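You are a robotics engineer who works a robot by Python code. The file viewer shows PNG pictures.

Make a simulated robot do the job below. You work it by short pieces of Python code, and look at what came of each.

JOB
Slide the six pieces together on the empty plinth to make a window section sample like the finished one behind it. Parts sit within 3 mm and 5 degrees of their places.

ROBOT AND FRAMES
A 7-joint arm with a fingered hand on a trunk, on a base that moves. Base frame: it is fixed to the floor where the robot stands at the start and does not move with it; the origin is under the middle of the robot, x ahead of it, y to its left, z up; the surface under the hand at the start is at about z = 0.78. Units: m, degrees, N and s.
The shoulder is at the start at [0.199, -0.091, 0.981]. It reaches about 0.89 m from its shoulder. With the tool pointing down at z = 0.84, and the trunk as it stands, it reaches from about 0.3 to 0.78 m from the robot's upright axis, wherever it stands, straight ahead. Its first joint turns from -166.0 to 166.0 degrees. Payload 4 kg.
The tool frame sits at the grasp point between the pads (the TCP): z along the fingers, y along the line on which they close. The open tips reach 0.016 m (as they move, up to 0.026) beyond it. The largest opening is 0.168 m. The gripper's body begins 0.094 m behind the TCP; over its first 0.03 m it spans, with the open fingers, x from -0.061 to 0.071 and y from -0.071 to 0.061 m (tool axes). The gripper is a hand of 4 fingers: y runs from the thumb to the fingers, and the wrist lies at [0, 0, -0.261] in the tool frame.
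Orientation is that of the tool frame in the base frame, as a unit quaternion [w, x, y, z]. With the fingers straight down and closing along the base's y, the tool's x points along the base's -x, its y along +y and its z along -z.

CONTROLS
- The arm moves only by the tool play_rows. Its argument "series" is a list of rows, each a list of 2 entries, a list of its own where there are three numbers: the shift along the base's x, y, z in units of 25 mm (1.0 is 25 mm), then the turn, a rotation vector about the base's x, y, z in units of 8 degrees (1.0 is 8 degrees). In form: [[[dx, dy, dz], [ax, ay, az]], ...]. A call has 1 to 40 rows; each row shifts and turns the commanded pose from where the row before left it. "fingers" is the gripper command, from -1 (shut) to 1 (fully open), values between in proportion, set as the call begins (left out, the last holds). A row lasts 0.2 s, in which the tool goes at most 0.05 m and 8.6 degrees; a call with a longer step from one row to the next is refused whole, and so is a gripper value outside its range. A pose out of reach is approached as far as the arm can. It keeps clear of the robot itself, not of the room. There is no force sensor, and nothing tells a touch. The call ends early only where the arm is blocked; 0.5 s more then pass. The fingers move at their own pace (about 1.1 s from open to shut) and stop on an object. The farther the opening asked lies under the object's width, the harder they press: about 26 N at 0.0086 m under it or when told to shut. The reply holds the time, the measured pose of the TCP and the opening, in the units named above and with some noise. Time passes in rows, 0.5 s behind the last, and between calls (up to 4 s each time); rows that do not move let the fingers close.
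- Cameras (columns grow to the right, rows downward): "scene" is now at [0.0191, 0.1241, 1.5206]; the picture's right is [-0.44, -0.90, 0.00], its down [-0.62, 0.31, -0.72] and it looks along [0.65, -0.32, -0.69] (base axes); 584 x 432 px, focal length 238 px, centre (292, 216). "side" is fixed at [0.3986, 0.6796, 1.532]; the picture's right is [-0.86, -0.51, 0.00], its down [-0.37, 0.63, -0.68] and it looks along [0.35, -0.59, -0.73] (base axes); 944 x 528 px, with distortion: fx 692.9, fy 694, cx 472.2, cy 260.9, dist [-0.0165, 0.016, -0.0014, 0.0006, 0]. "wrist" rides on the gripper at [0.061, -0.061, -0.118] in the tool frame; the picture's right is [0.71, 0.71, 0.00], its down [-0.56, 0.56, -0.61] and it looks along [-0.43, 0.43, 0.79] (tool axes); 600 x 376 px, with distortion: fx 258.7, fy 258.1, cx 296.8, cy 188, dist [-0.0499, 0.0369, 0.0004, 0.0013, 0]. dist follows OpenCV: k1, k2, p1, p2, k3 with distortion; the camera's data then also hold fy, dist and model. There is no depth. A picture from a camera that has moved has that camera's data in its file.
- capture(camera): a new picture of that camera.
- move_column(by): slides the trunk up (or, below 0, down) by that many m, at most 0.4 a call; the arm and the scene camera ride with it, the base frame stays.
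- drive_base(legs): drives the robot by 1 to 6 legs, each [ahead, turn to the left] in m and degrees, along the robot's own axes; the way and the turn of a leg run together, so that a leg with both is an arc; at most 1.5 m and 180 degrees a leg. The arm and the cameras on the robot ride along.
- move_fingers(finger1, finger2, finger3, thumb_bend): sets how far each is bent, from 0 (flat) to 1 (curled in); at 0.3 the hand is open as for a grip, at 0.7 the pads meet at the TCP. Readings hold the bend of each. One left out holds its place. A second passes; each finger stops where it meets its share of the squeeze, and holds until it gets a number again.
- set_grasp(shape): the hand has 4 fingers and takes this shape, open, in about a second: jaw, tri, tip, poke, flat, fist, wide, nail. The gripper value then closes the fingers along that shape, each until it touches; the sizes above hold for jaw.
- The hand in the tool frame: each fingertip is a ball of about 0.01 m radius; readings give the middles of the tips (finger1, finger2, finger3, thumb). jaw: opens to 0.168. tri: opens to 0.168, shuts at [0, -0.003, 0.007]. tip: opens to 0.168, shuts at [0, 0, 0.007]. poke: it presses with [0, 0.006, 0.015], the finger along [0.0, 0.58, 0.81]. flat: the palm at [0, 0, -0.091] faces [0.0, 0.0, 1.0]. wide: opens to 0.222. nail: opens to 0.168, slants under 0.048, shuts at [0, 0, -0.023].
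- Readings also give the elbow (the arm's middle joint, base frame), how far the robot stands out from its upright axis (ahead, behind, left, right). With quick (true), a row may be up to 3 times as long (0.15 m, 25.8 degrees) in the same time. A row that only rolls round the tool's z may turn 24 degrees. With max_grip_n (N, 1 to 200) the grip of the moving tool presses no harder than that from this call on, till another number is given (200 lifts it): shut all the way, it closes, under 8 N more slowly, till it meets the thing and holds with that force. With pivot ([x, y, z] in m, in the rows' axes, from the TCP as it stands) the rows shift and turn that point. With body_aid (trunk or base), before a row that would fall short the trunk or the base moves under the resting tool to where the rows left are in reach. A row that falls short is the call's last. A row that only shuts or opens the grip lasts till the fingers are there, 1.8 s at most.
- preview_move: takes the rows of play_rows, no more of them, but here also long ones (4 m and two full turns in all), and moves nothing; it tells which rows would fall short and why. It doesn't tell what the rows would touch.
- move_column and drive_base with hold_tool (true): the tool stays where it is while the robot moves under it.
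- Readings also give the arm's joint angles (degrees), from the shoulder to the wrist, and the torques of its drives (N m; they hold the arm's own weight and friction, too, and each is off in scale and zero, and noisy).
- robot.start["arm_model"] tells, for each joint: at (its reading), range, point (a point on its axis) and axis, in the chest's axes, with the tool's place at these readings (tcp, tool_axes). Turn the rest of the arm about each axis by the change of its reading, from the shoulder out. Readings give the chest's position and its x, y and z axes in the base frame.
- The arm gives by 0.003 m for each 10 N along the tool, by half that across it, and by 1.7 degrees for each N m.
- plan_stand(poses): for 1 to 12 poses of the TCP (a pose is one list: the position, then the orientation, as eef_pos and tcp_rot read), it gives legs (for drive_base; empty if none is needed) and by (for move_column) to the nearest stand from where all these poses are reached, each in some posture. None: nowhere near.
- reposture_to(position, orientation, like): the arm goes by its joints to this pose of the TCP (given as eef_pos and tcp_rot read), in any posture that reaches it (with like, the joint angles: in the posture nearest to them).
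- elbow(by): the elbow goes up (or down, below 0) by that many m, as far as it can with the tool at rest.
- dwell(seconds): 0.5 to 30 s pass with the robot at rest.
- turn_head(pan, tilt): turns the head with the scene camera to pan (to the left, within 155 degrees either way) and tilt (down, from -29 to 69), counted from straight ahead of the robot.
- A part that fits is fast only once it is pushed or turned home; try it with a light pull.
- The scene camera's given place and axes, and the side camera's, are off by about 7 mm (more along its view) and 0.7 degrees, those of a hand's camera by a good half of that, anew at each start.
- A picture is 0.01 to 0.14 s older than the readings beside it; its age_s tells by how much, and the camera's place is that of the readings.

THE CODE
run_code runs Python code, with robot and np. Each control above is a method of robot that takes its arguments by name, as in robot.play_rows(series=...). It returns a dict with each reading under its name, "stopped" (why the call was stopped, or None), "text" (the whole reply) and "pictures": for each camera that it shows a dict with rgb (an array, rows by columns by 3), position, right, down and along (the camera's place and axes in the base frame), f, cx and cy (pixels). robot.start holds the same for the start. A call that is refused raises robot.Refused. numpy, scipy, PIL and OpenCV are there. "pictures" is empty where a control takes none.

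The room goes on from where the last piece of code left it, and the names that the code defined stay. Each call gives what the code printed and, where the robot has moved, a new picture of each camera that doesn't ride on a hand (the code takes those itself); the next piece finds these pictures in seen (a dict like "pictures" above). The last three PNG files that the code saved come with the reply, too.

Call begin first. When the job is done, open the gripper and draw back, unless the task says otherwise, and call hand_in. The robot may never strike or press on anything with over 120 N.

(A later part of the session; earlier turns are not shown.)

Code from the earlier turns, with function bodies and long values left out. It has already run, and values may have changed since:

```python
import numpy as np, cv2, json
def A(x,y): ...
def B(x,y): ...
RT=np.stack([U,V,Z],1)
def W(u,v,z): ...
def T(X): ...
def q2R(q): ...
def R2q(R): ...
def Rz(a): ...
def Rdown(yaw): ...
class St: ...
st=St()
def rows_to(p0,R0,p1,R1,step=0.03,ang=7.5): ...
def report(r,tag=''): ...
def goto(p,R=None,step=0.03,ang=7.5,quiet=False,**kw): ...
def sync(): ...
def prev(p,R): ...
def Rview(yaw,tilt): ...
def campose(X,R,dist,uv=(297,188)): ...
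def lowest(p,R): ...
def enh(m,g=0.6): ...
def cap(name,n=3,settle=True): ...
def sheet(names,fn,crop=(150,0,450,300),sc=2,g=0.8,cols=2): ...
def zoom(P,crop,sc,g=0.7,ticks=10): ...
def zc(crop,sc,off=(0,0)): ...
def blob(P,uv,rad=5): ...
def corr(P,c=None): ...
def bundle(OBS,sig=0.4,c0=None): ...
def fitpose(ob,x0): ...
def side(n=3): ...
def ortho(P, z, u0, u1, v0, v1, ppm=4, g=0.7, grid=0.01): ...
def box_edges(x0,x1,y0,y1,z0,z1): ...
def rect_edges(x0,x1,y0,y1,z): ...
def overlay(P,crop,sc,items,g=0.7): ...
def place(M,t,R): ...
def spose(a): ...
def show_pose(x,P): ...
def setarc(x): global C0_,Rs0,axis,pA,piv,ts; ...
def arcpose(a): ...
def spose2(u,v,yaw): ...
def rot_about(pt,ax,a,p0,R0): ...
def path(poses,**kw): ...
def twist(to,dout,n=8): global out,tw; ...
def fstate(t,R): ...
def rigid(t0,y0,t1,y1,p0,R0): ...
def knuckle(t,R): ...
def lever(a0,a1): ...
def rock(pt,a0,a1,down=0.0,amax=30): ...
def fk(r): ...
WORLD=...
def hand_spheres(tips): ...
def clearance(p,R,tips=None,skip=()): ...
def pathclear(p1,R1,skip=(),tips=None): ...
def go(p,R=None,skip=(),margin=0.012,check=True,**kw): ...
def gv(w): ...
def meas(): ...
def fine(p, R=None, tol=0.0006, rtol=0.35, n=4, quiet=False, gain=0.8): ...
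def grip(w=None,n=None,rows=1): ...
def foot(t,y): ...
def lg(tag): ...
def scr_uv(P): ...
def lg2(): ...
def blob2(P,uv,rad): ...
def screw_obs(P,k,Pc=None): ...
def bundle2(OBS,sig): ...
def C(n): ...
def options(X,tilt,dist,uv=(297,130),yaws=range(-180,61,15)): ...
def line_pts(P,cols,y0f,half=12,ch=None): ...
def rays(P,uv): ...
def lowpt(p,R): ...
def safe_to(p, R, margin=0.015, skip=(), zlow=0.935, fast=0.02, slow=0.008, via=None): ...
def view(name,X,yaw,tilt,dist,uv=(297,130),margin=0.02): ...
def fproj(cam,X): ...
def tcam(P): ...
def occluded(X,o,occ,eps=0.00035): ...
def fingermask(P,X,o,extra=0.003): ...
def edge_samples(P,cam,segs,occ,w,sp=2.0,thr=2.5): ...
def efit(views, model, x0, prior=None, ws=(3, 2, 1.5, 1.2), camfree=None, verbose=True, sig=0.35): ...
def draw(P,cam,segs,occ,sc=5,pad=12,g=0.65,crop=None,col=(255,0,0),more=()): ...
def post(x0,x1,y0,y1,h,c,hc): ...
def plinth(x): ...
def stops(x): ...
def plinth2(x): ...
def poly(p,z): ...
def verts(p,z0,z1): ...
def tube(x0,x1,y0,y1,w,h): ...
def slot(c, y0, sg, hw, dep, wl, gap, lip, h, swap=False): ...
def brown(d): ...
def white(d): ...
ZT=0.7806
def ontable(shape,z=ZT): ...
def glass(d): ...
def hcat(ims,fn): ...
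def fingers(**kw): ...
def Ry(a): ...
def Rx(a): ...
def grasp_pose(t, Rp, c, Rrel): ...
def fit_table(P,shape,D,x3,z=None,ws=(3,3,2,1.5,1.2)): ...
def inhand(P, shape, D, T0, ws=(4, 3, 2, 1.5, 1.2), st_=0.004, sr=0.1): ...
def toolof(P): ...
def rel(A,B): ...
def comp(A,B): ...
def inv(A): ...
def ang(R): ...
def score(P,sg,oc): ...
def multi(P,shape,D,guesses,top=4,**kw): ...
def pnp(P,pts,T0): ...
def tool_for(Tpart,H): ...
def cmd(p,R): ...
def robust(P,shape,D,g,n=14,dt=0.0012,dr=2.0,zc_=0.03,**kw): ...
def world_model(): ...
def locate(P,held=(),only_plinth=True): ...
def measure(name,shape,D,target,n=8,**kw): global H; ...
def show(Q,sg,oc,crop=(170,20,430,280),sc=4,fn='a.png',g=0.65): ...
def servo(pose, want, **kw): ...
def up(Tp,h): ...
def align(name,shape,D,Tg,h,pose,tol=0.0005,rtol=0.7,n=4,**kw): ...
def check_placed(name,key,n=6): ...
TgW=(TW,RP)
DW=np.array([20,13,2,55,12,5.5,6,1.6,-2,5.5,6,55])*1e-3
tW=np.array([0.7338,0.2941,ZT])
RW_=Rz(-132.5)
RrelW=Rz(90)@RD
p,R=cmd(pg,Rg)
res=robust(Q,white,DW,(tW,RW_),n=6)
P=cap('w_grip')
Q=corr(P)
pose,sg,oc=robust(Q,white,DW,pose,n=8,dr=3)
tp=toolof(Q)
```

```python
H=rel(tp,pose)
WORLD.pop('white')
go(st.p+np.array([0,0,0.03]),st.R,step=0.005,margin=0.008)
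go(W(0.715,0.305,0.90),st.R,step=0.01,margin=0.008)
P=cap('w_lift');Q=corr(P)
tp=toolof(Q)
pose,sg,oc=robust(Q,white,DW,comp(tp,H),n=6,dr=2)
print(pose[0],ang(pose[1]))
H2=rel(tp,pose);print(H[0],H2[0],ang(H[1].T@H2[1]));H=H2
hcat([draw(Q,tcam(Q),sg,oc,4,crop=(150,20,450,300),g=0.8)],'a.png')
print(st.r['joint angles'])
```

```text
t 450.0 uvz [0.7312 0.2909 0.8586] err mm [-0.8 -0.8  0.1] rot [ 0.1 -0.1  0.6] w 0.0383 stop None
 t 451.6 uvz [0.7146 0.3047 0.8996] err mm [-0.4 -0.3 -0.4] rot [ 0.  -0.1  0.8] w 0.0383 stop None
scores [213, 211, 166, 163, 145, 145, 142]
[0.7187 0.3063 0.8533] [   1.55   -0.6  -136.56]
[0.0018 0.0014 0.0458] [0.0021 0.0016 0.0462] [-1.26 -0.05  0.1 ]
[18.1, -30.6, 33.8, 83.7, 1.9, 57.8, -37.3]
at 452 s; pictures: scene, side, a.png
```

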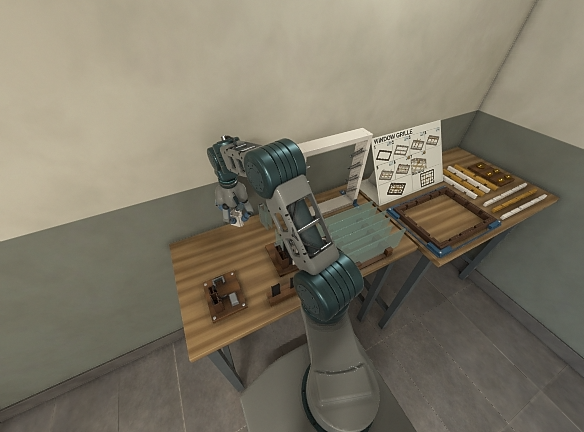

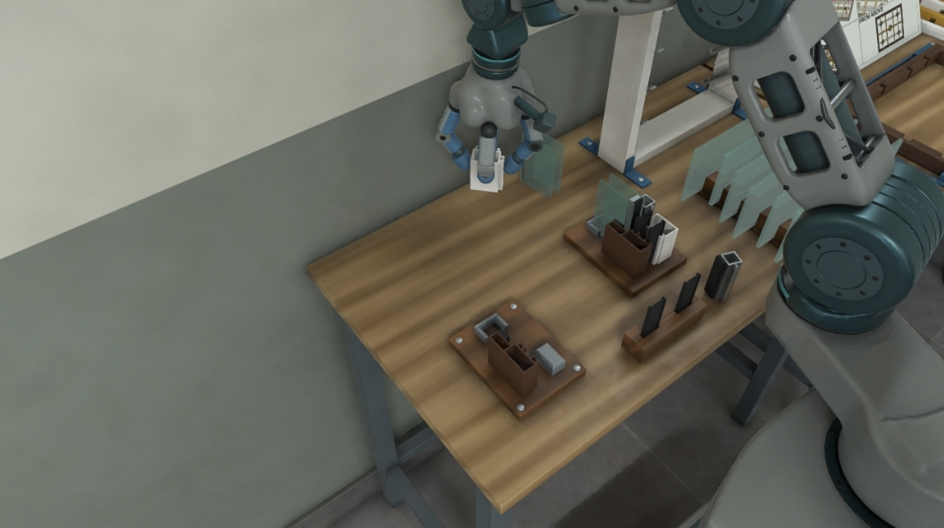

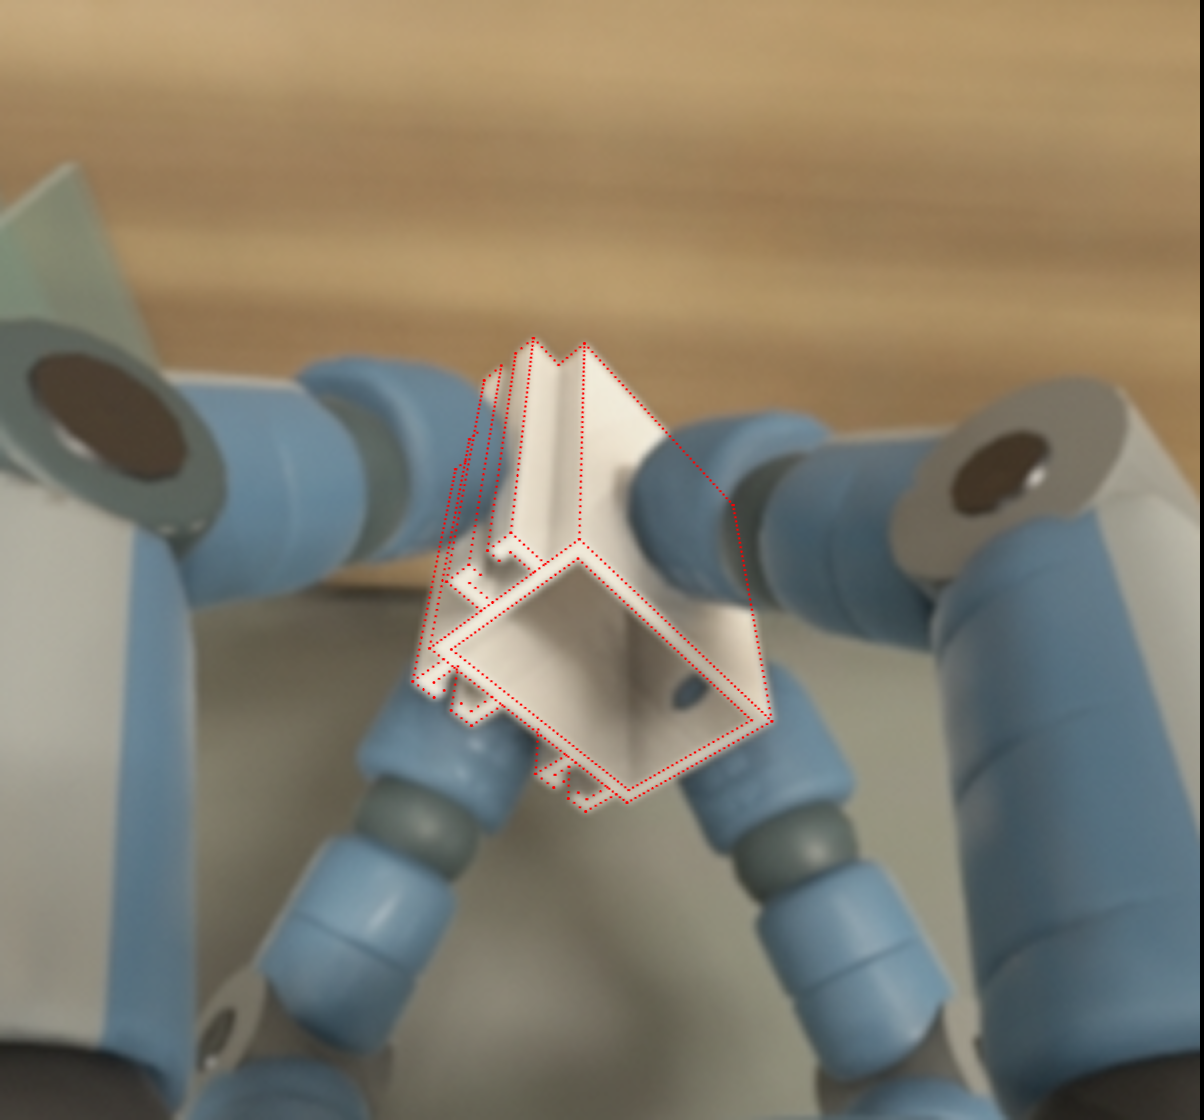

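```python
Tst=(np.array([0.655,0.44,ZT]),Rz(-35))
p,R=cmd(*tool_for(up(Tst,0.075),H))
print(T(p))
go(W(0.67,0.39,0.905),st.R,step=0.015)
go(p,R,step=0.015,ang=6)
print(st.r['joint angles'])
p,R=cmd(*tool_for(up(Tst,0.012),H))
go(p,R,step=0.008,margin=0.008)
P=cap('w_st');Q=corr(P)
tp=toolof(Q)
pose,sg,oc=robust(Q,white,DW,comp(tp,H),n=6,dr=2)
print(pose[0],ang(pose[1]))
H2=rel(tp,pose);print(H[0],H2[0],ang(H[1].T@H2[1]));H=H2
hcat([draw(Q,tcam(Q),sg,oc,4,crop=(150,20,450,300),g=0.8)],'a.png')
print(st.r['joint angles'])
```

```text
[0.6576 0.4372 0.9011]
 t 454.1 uvz [0.6689 0.3892 0.905 ] err mm [-1.1 -0.8  0. ] rot [ 0.1 -0.1  0.6] w 0.0382 stop None
 t 458.1 uvz [0.6567 0.4354 0.9011] err mm [-0.9 -1.8 -0. ] rot [0.2 0.3 0.6] w 0.0387 stop None
[18.2, -44.0, 36.0, 79.8, -8.4, 63.5, -116.2]
 t 460.2 uvz [0.6582 0.4365 0.8379] err mm [ 0.6 -0.8 -0.2] rot [0.1 0.2 0.4] w 0.0387 stop None
scores [246, 245, 158, 150, 150, 126, 116]
[0.6567 0.4375 0.7923] [ -0.31   0.68 -35.53]
[0.0021 0.0016 0.0462] [0.002  0.002  0.0457] [-0.45  0.22 -0.39]
[18.8, -45.2, 42.0, 82.9, -6.4, 54.3, -117.8]
at 461 s; pictures: scene, side, a.png
```

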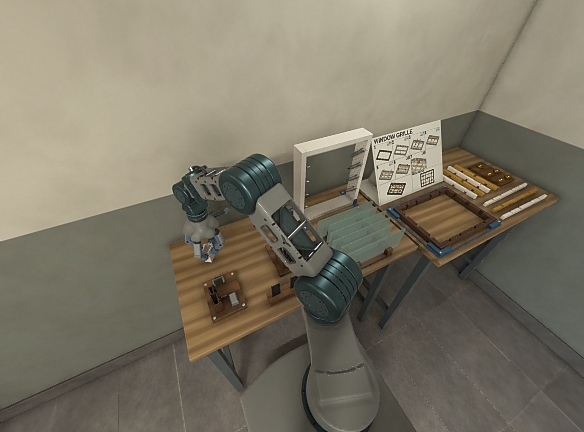

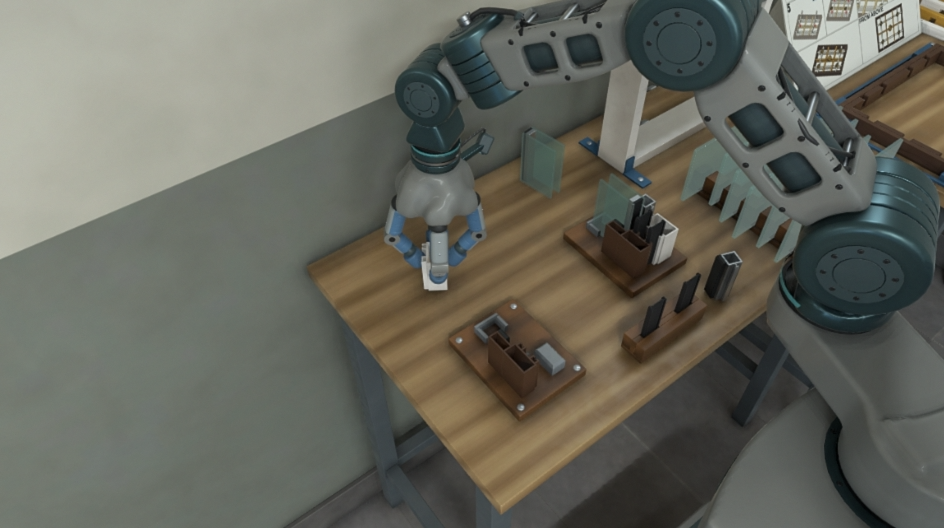

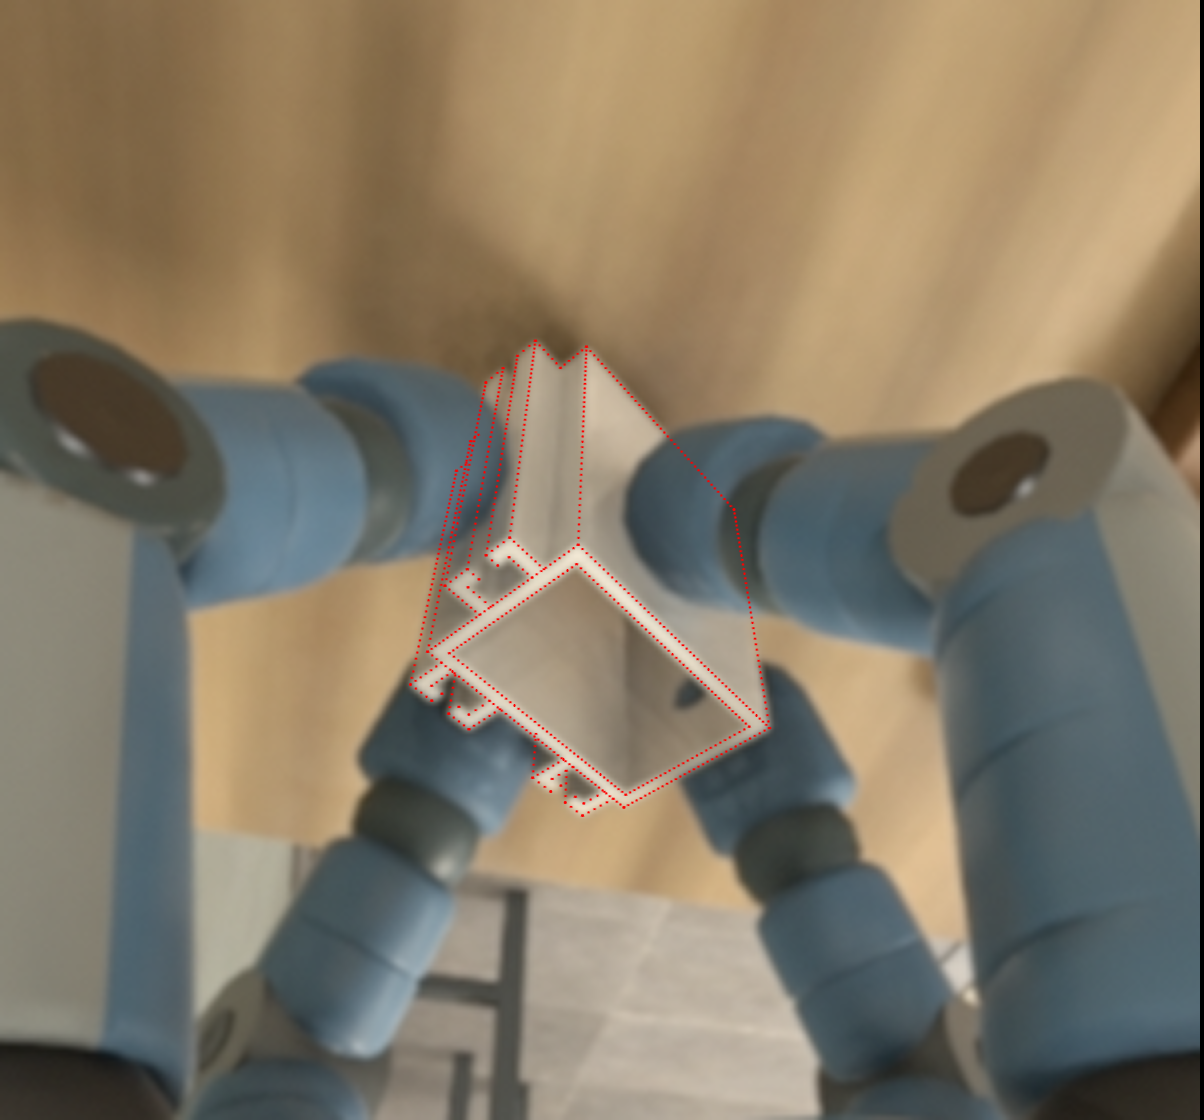

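```python
go(st.p+np.array([0,0,-0.0122]),st.R,step=0.003,margin=0.008)
grip(0.074,18,rows=4)
go(st.p+np.array([0,0,0.045]),st.R,step=0.008,margin=0.008)
r=robot.set_grasp(shape='tip');st.r=r
grip(0.074,18,rows=4)
P=cap('w_st2');Q=corr(P)
pose,sg,oc=robust(Q,white,DW,(np.array([0.6567,0.4375,ZT]),Rz(-35.5)),n=6,dr=2)
print(pose[0],ang(pose[1]))
hcat([draw(Q,tcam(Q),sg,oc,4,crop=(150,20,450,300),g=0.8)],'a.png')
print(st.r['fingertips'],DW)
```

```text
t 462.4 uvz [0.6578 0.4378 0.8258] err mm [ 0.2  0.6 -0.1] rot [0.1 0.2 0.3] w 0.0388 stop None
grip 0.0759 [0.53, 0.53, 0.52, 0.52] [0.0, 0.0461, 0.0055] [-0.0002, -0.0467, 0.0063]
 t 465.8 uvz [0.6589 0.4369 0.8696] err mm [ 1.3 -0.4 -1.3] rot [0.1 0.2 0.4] w 0.0759 stop None
grip 0.0742 [0.04, 0.52, 0.05, 0.52] [0.0004, 0.0473, 0.0069] [-0.0002, -0.047, 0.0057]
scores [273, 273, 273, 273, 190, 190, 131]
[0.6567 0.4373 0.7797] [ -0.09  -0.01 -36.04]
[[0.1244, -0.0001, -0.0128], [0.0004, 0.0473, 0.0069], [-0.1243, 0.0004, -0.0129], [-0.0002, -0.047, 0.0057]] [ 0.02    0.013   0.002   0.055   0.012   0.0055  0.006   0.0016 -0.002   0.0055  0.006   0.055 ]
at 470 s; pictures: scene, side, a.png
```

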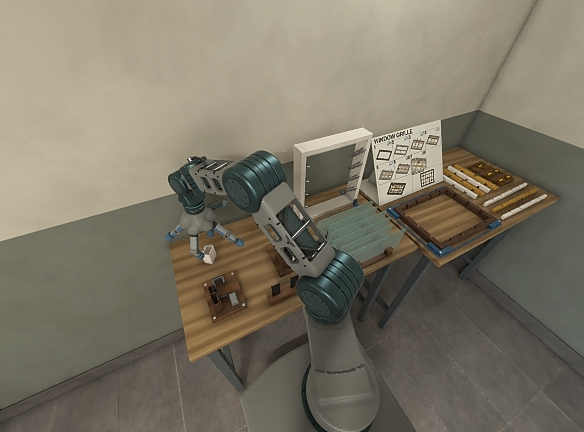

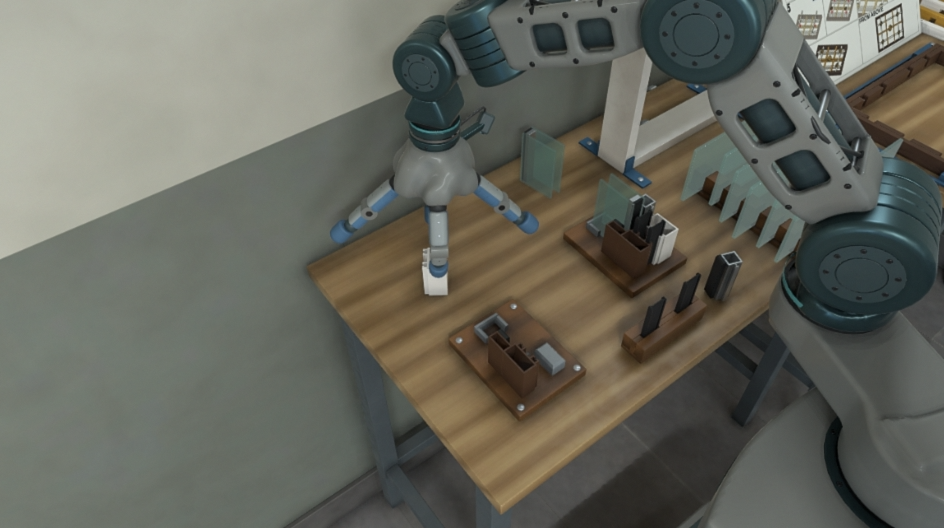

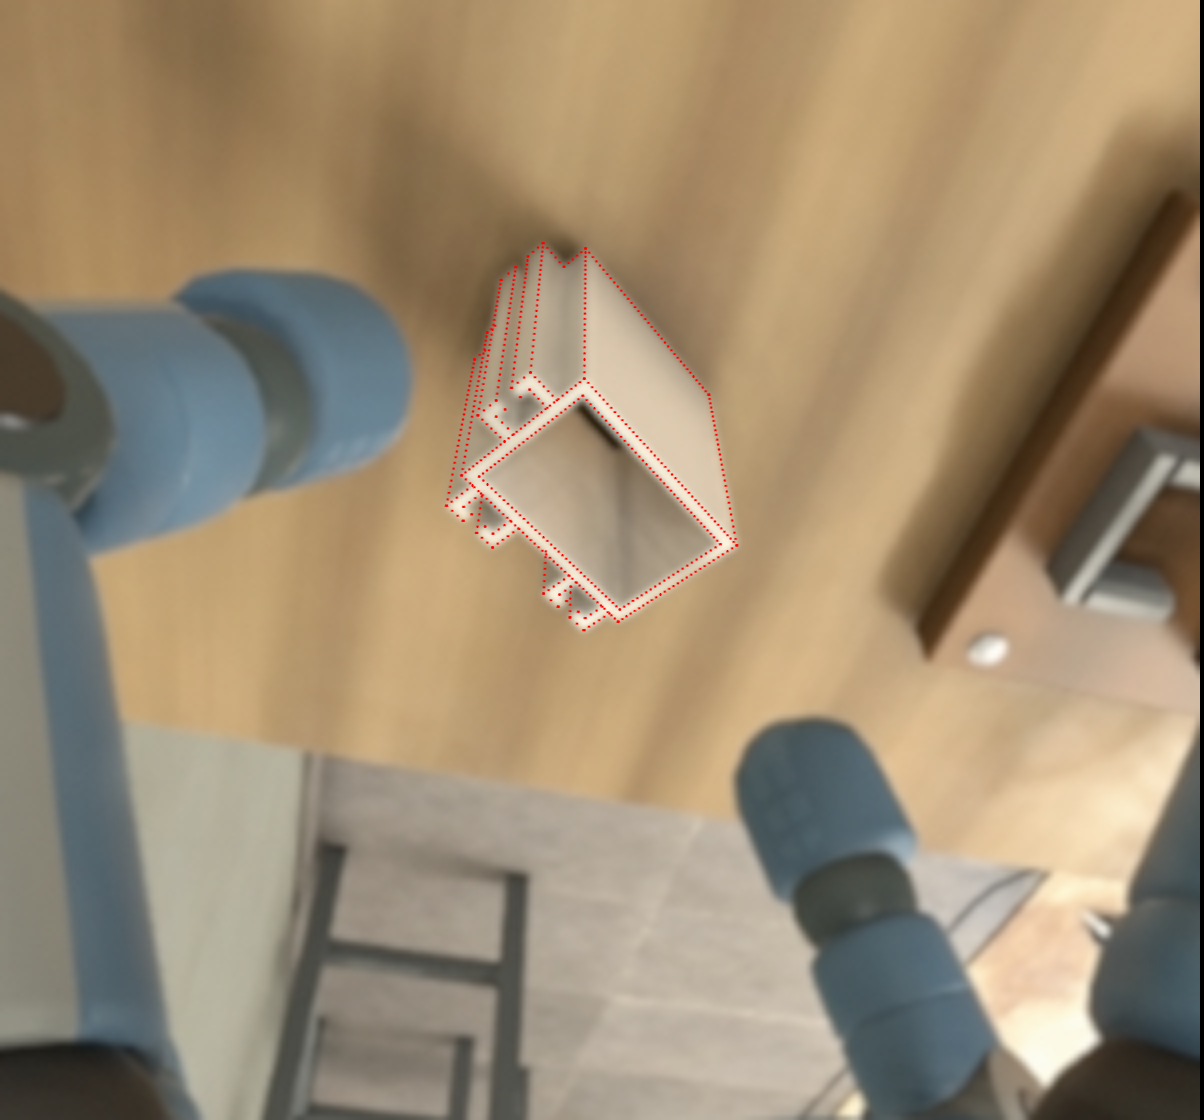

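```python
def Hof(c,Rrel): return inv((np.array(c,float),Rrel))
Hw=Hof([0.003,-0.002,0.0485],RrelW)
poseW=(np.array([pose[0][0],pose[0][1],ZT]),Rz(ang(pose[1])[2]))
p,R=cmd(*tool_for(poseW,Hw))
print(T(p),T(st.p))
go(p+np.array([0,0,0.02]),R,step=0.008,margin=0.008)
go(p,R,step=0.005,margin=0.008)
def centre(name,shape,D,pose,Hwant,n=3,tol=0.0006,**kw):
    for i in range(n):
        P=cap(name);Q=corr(P);tp=toolof(Q)
        pose,sg,oc=robust(Q,shape,D,pose,n=4,**kw)
        want=comp(pose,inv(Hwant))
        d=want[0]-tp[0];dR=want[1]@tp[1].T
        print('pose',pose[0],ang(pose[1]),'tool err mm',np.round(d*1000,1),ang(dR))
        if np.abs(d[:2]).max()<tol and abs(d[2])<0.0015 and np.abs(ang(dR)).max()<1.2: break
        if i<n-1: goto(st.p+RT@d,RT@dR@RT.T@st.R,step=0.004)
    return Q,pose,sg,oc
Q,pose,sg,oc=centre('w_c',white,DW,poseW,Hw)
hcat([draw(Q,tcam(Q),sg,oc,4,crop=(150,20,450,300),g=0.8)],'a.png')
```

```text
[0.6576 0.4331 0.8285] [0.6576 0.4372 0.8709]
 t 470.7 uvz [0.6576 0.4324 0.8484] err mm [ 0.1 -0.6 -0.1] rot [0.1 0.2 0.6] w 0.0742 stop None
 t 471.9 uvz [0.6589 0.4326 0.8288] err mm [ 1.3 -0.4  0.3] rot [0.1 0.2 0.6] w 0.0742 stop None
scores [344, 344, 344, 236, 206]
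pose [0.657  0.4372 0.78  ] [ -0.11  -0.05 -36.26] tool err mm [-2.2  3.   1.4] [-0.13 -0.55 -0.25]
 t 473.0 uvz [0.6559 0.4338 0.8304] err mm [ 0.5 -2.3  0.5] rot [ 0.5 -0.1  0.4] w 0.0742 stop None
scores [351, 200, 157, 133, 133]
pose [0.658  0.4384 0.7807] [ -0.    -0.16 -36.34] tool err mm [-0.2  0.6  0.1] [-0.37  0.1   0.18]
at 474 s; pictures: scene, side, a.png
```

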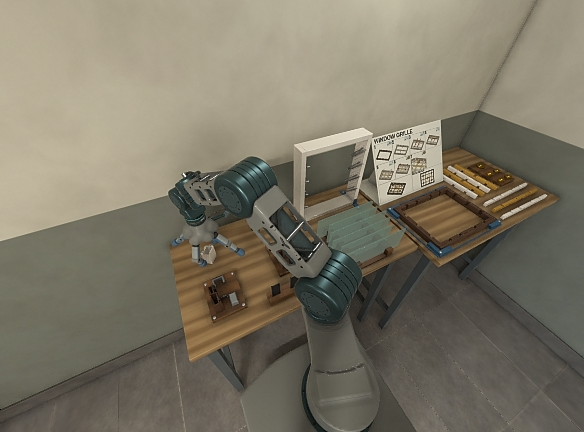

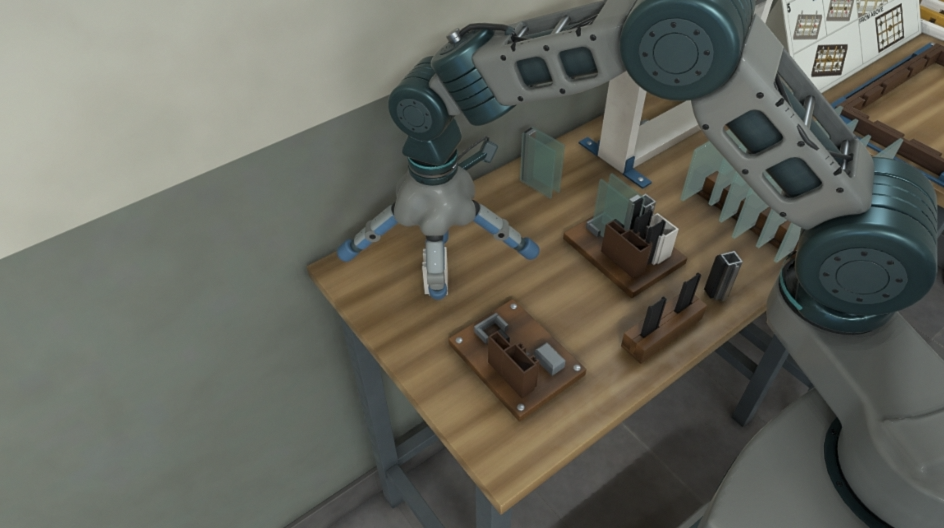

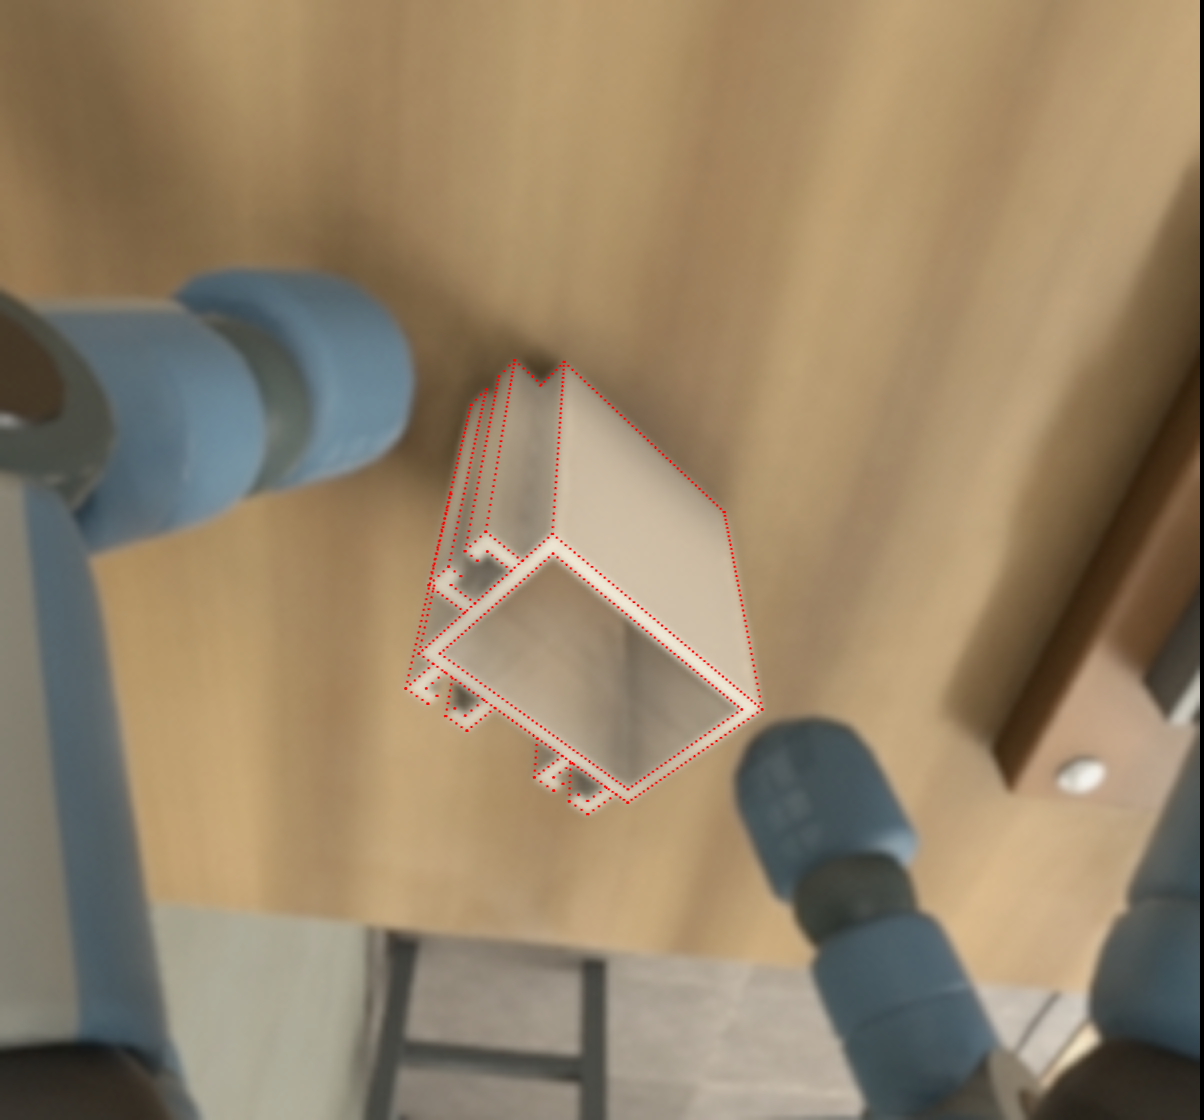

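```python
grip(None,20,rows=6)
P=cap('w_g2');Q=corr(P);tp=toolof(Q)
pose,sg,oc=robust(Q,white,DW,pose,n=6)
H=rel(tp,pose);print(pose[0],ang(pose[1]),H[0],ang(Hw[1].T@H[1]))
go(st.p+np.array([0,0,0.03]),st.R,step=0.006,margin=0.008)
P=cap('w_g3');Q=corr(P);tp=toolof(Q)
pose,sg,oc=robust(Q,white,DW,comp(tp,H),n=6)
H=rel(tp,pose);print(pose[0],ang(pose[1]),H[0],ang(Hw[1].T@H[1]))
hcat([draw(Q,tcam(Q),sg,oc,4,crop=(150,20,450,300),g=0.8)],'a.png')
print(st.r['fingertips'])
print(TgW[0],ang(TgW[1]))
```

```text
grip 0.0444 [0.27, 0.61, 0.24, 0.59] [-0.0005, 0.0281, 0.0061] [0.0001, -0.0295, 0.0052]
scores [254, 254, 254, 254, 165, 148, 142]
[0.6579 0.437  0.7814] [ -1.72   0.02 -36.4 ] [-0.0009  0.0026  0.0475] [-2.   -0.5   0.11]
 t 478.8 uvz [0.6561 0.4351 0.8609] err mm [ 0.8 -1.   1. ] rot [0.5 0.1 0.3] w 0.0444 stop None
scores [260, 260, 260, 260, 260, 175, 168]
[0.6563 0.4367 0.8117] [ -1.77   0.14 -36.29] [-0.0008  0.0027  0.0476] [-2.06 -0.46  0.19]
[[0.0976, -0.0004, 0.0052], [-0.0005, 0.0281, 0.0061], [-0.0978, -0.0001, 0.0051], [0.0001, -0.0295, 0.0052]]
[0.4545 0.4085 0.794 ] [ 0.    0.   -0.12]
at 479 s; pictures: scene, side, a.png
```

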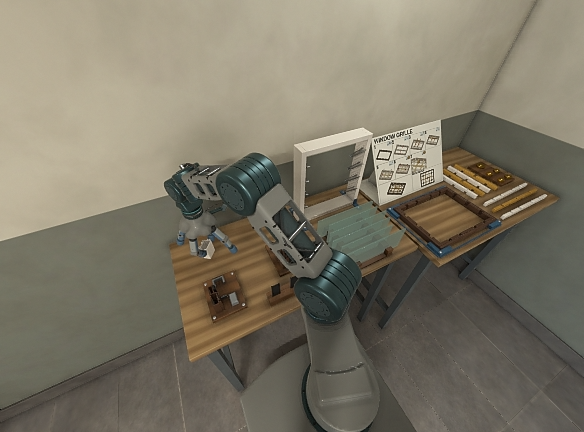

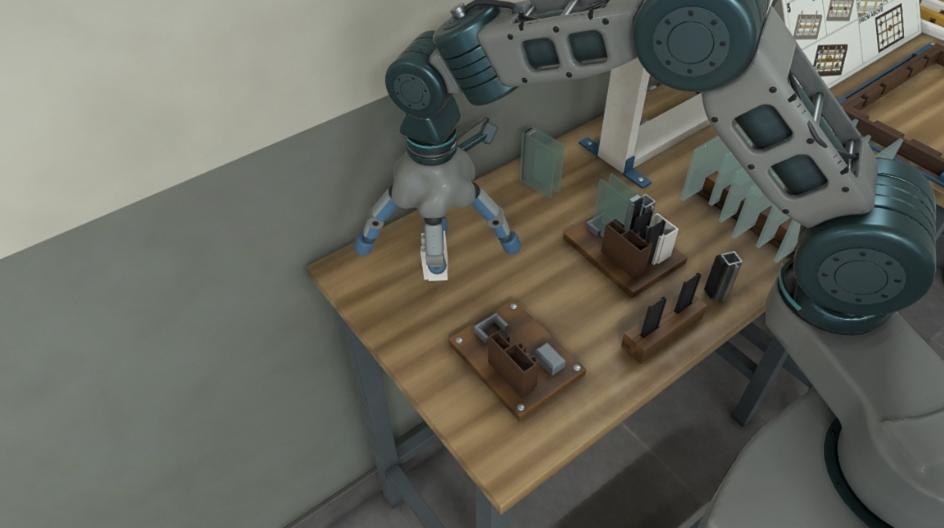

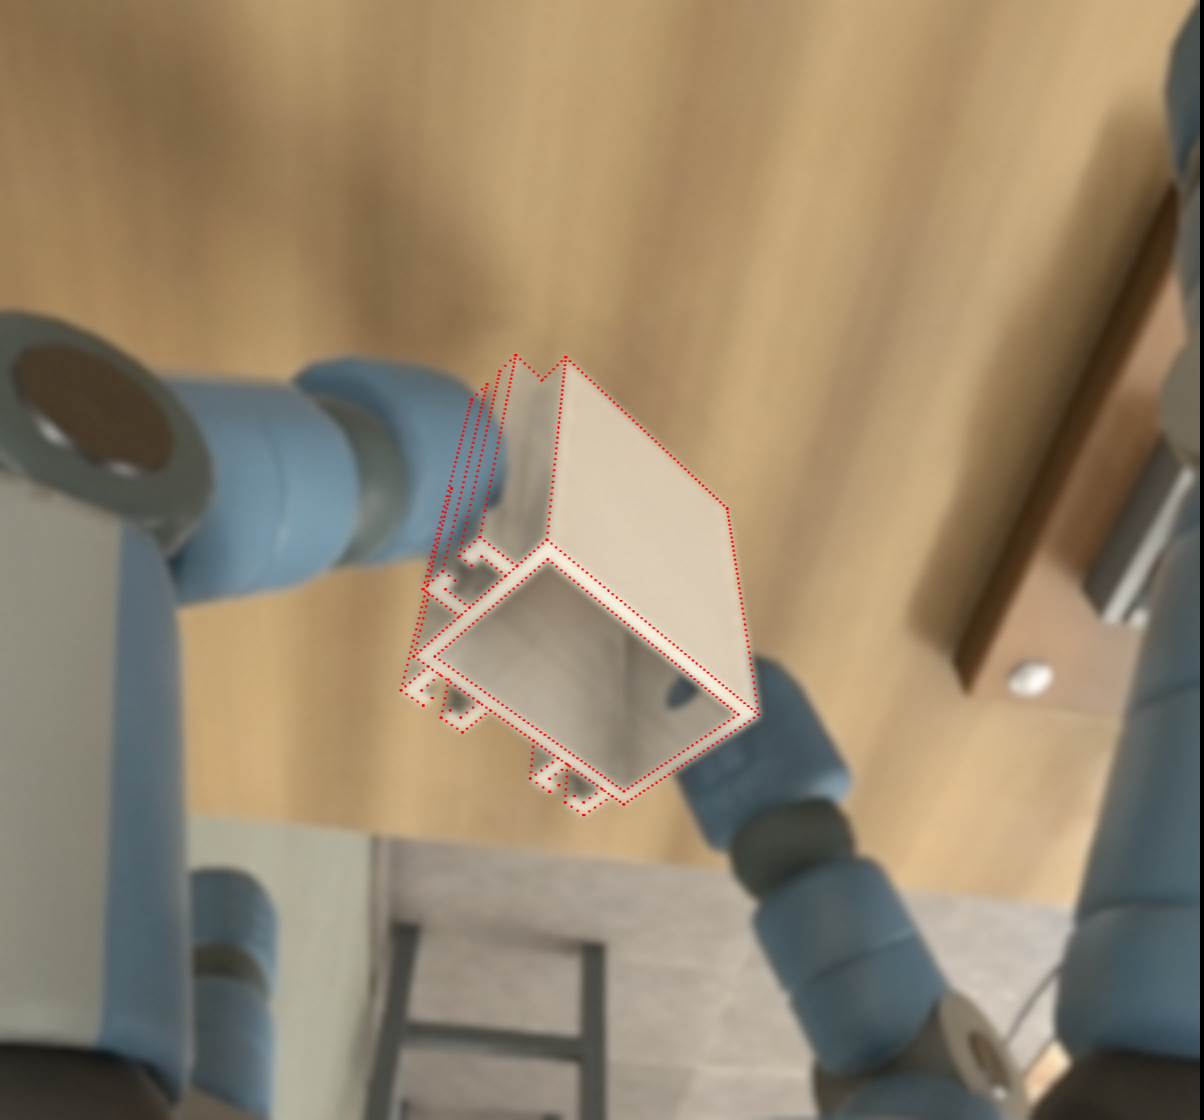

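```python
go(W(0.65,0.435,0.93),st.R,step=0.012)
p,R=cmd(*tool_for(up(TgW,0.088),H))
go(p,R,step=0.015,ang=5)
print(st.r['joint angles'])
p,R=cmd(*tool_for(up(TgW,0.05),H))
print(clearance(p,R))
go(p,R,step=0.008,margin=0.005)
out=measure('w_m1',white,DW,up(TgW,0.05))
print(type(out),len(out),[type(o) for o in out])
```

```text
t 481.0 uvz [0.65   0.4334 0.9313] err mm [-0.  -1.6  1.3] rot [0.3 0.2 0.4] w 0.0444 stop None
 t 484.3 uvz [0.4566 0.4042 0.9287] err mm [-0.5 -0.9 -0.2] rot [0.1 0.4 0.5] w 0.0444 stop None
[30.9, -74.5, 3.5, 120.7, -3.8, 55.2, -133.4]
{'table': np.float64(0.08985445718721914), 'wall': np.float64(0.2693223788872994), 'frame': np.float64(0.2898601346317155), 'rack': np.float64(0.25124707965806764), 'plinth': np.float64(0.06163575785626503), 'holder': np.float64(0.013457015180255518), 'bead': np.float64(0.15795791905147097), 'glass': np.float64(0.23833364269963017), 'sample': np.float64(0.059812904048796925), 'asm': np.float64(0.040806910239051725)}
 t 485.8 uvz [0.4567 0.4037 0.8901] err mm [-0.4 -1.4 -0.8] rot [0.1 0.4 0.6] w 0.0429 stop None
scores [176, 176, 176, 176, 176, 167, 146]
locate score 252 of 401, cam shift mm [-0.16 -0.27  1.12]
H [-2.   2.  46.7] | part - target: mm [ 1.71 -0.77 -0.25] deg [1.23 1.56 0.18]
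<class 'tuple'> 4 [<class 'dict'>, <class 'tuple'>, <class 'numpy.ndarray'>, <class 'list'>]
at 486 s; pictures: scene, side
```

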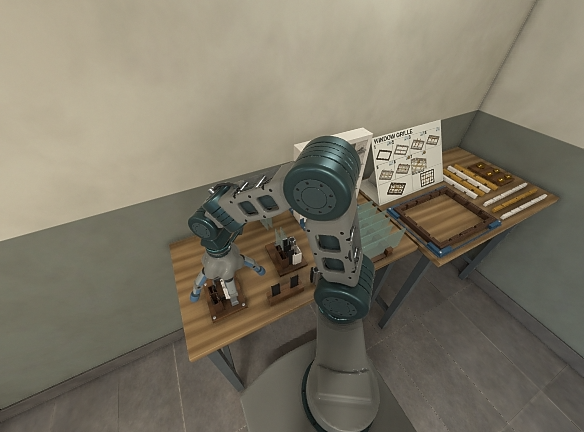

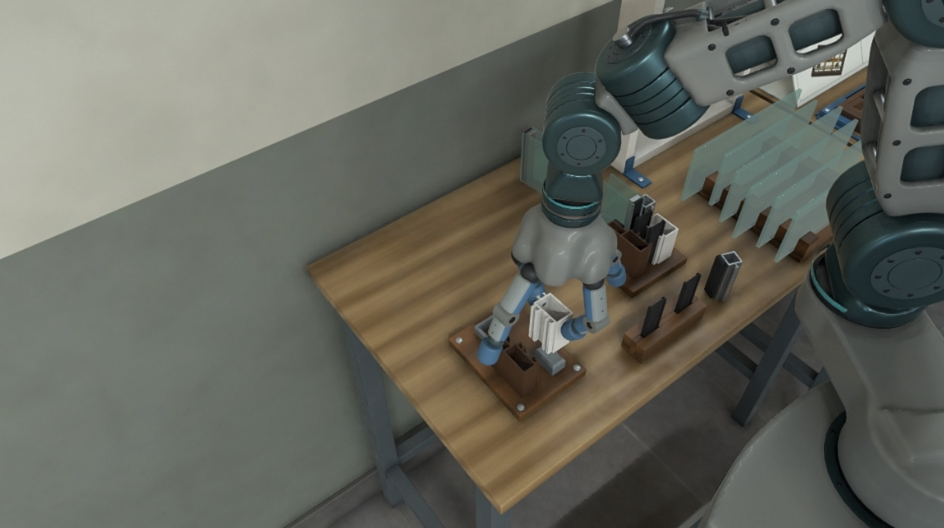

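```python
Q,pose,sg,oc=out
show(Q,sg,oc,crop=(150,20,450,300),fn='a.png')
servo(pose,up(TgW,0.028),step=0.006)
out=measure('w_m2',white,DW,up(TgW,0.028));Q,pose,sg,oc=out
show(Q,sg,oc,crop=(150,20,450,300),fn='b.png')
```

```text
scores [187, 187, 186, 186, 186, 186, 138]
locate score 225 of 382, cam shift mm [0.1 0.6 0.9]
H [-1.8  1.8 46.6] | part - target: mm [-0.23  0.48  0.85] deg [ 0.2  -0.11 -0.34]
at 488 s; pictures: scene, side, a.png, b.png
```

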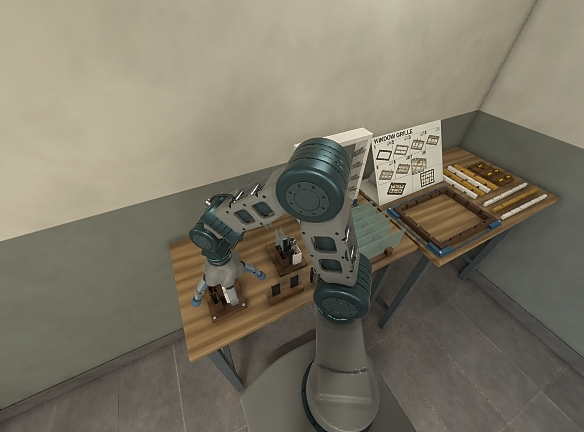

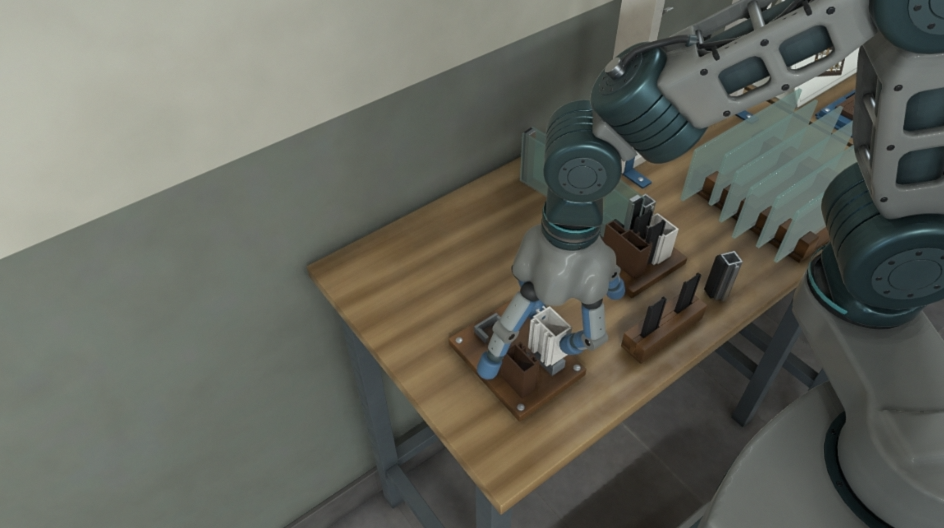

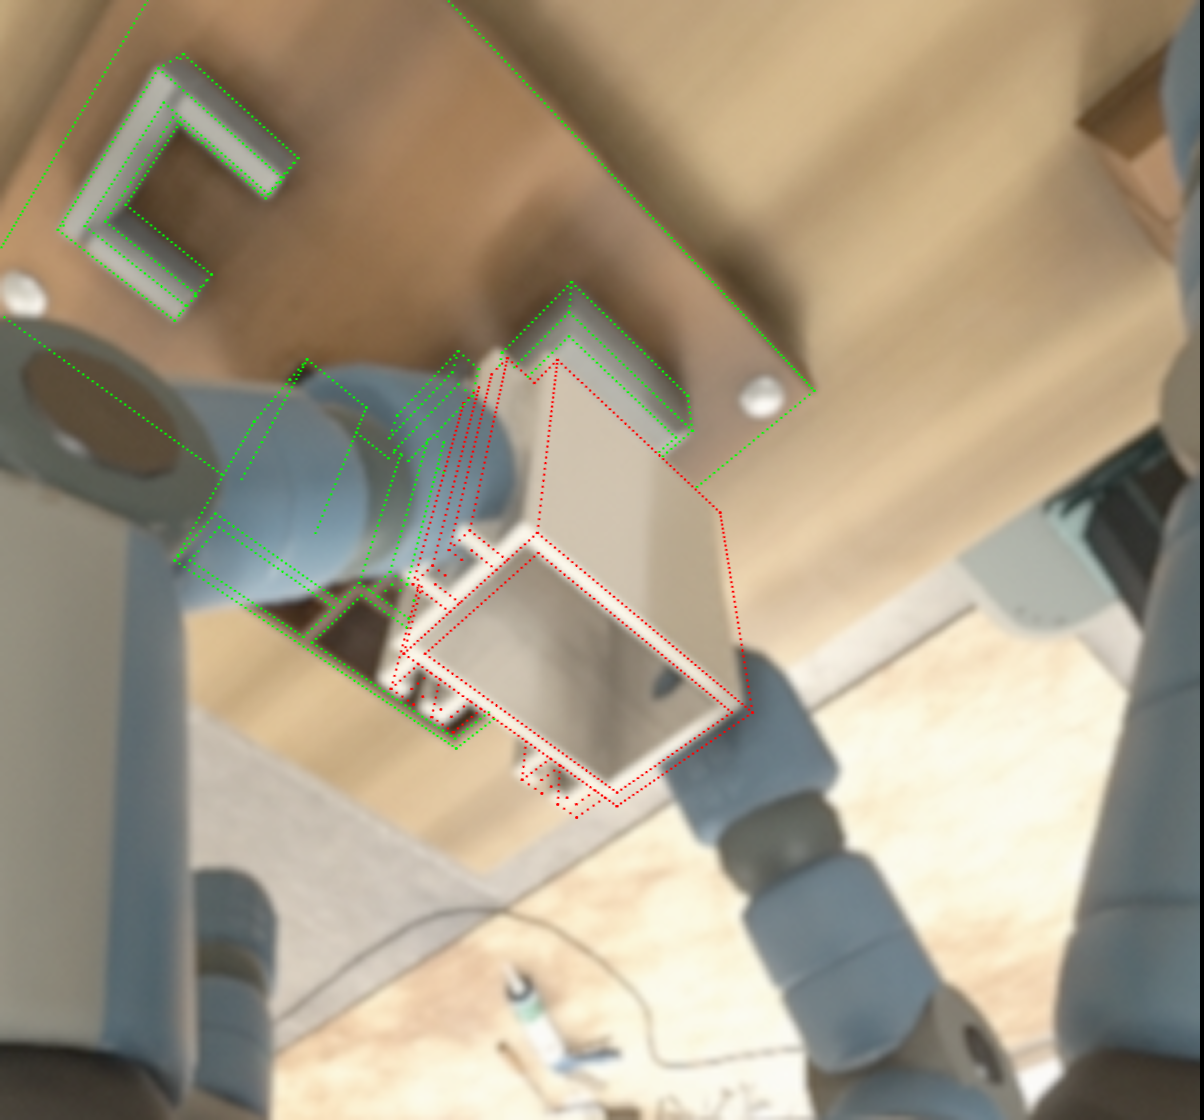

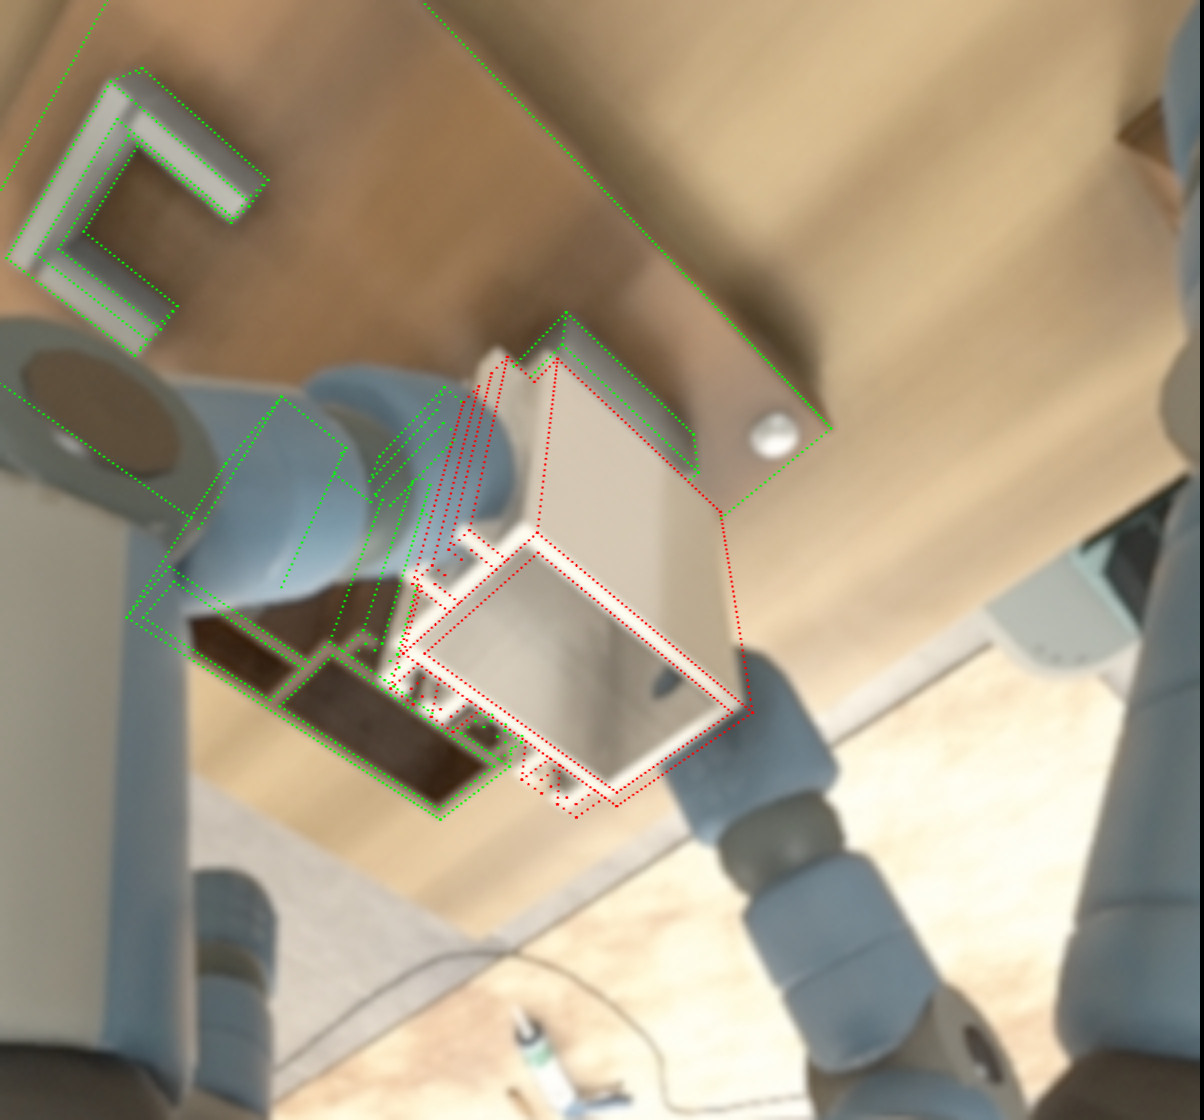

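```python
best=None
for dx in (0.0015,0.0025):
    g=(pose[0]+np.array([dx,0,0]),pose[1])
    po,sg_,oc_=robust(Q,white,DW,g,n=10,dt=0.001,dr=1.5)
    print(rel(up(TgW,0.028),po)[0]*1000,ang(rel(up(TgW,0.028),po)[1]))
show(Q,sg_,oc_,crop=(200,70,380,250),sc=6,fn='a.png')
print(st.r['fingertips'])
```

```text
scores [252, 252, 252, 252, 251, 188, 173]
[2.4036 0.3861 1.157 ] [ 0.26 -0.52 -0.55]
scores [252, 252, 252, 252, 251, 251, 187]
[2.4015 0.3855 1.1578] [ 0.26 -0.51 -0.55]
[[0.0976, -0.0004, 0.0052], [-0.0006, 0.0249, 0.0052], [-0.0978, -0.0001, 0.0051], [0.0003, -0.0293, 0.0058]]
at 488 s; pictures: a.png
```

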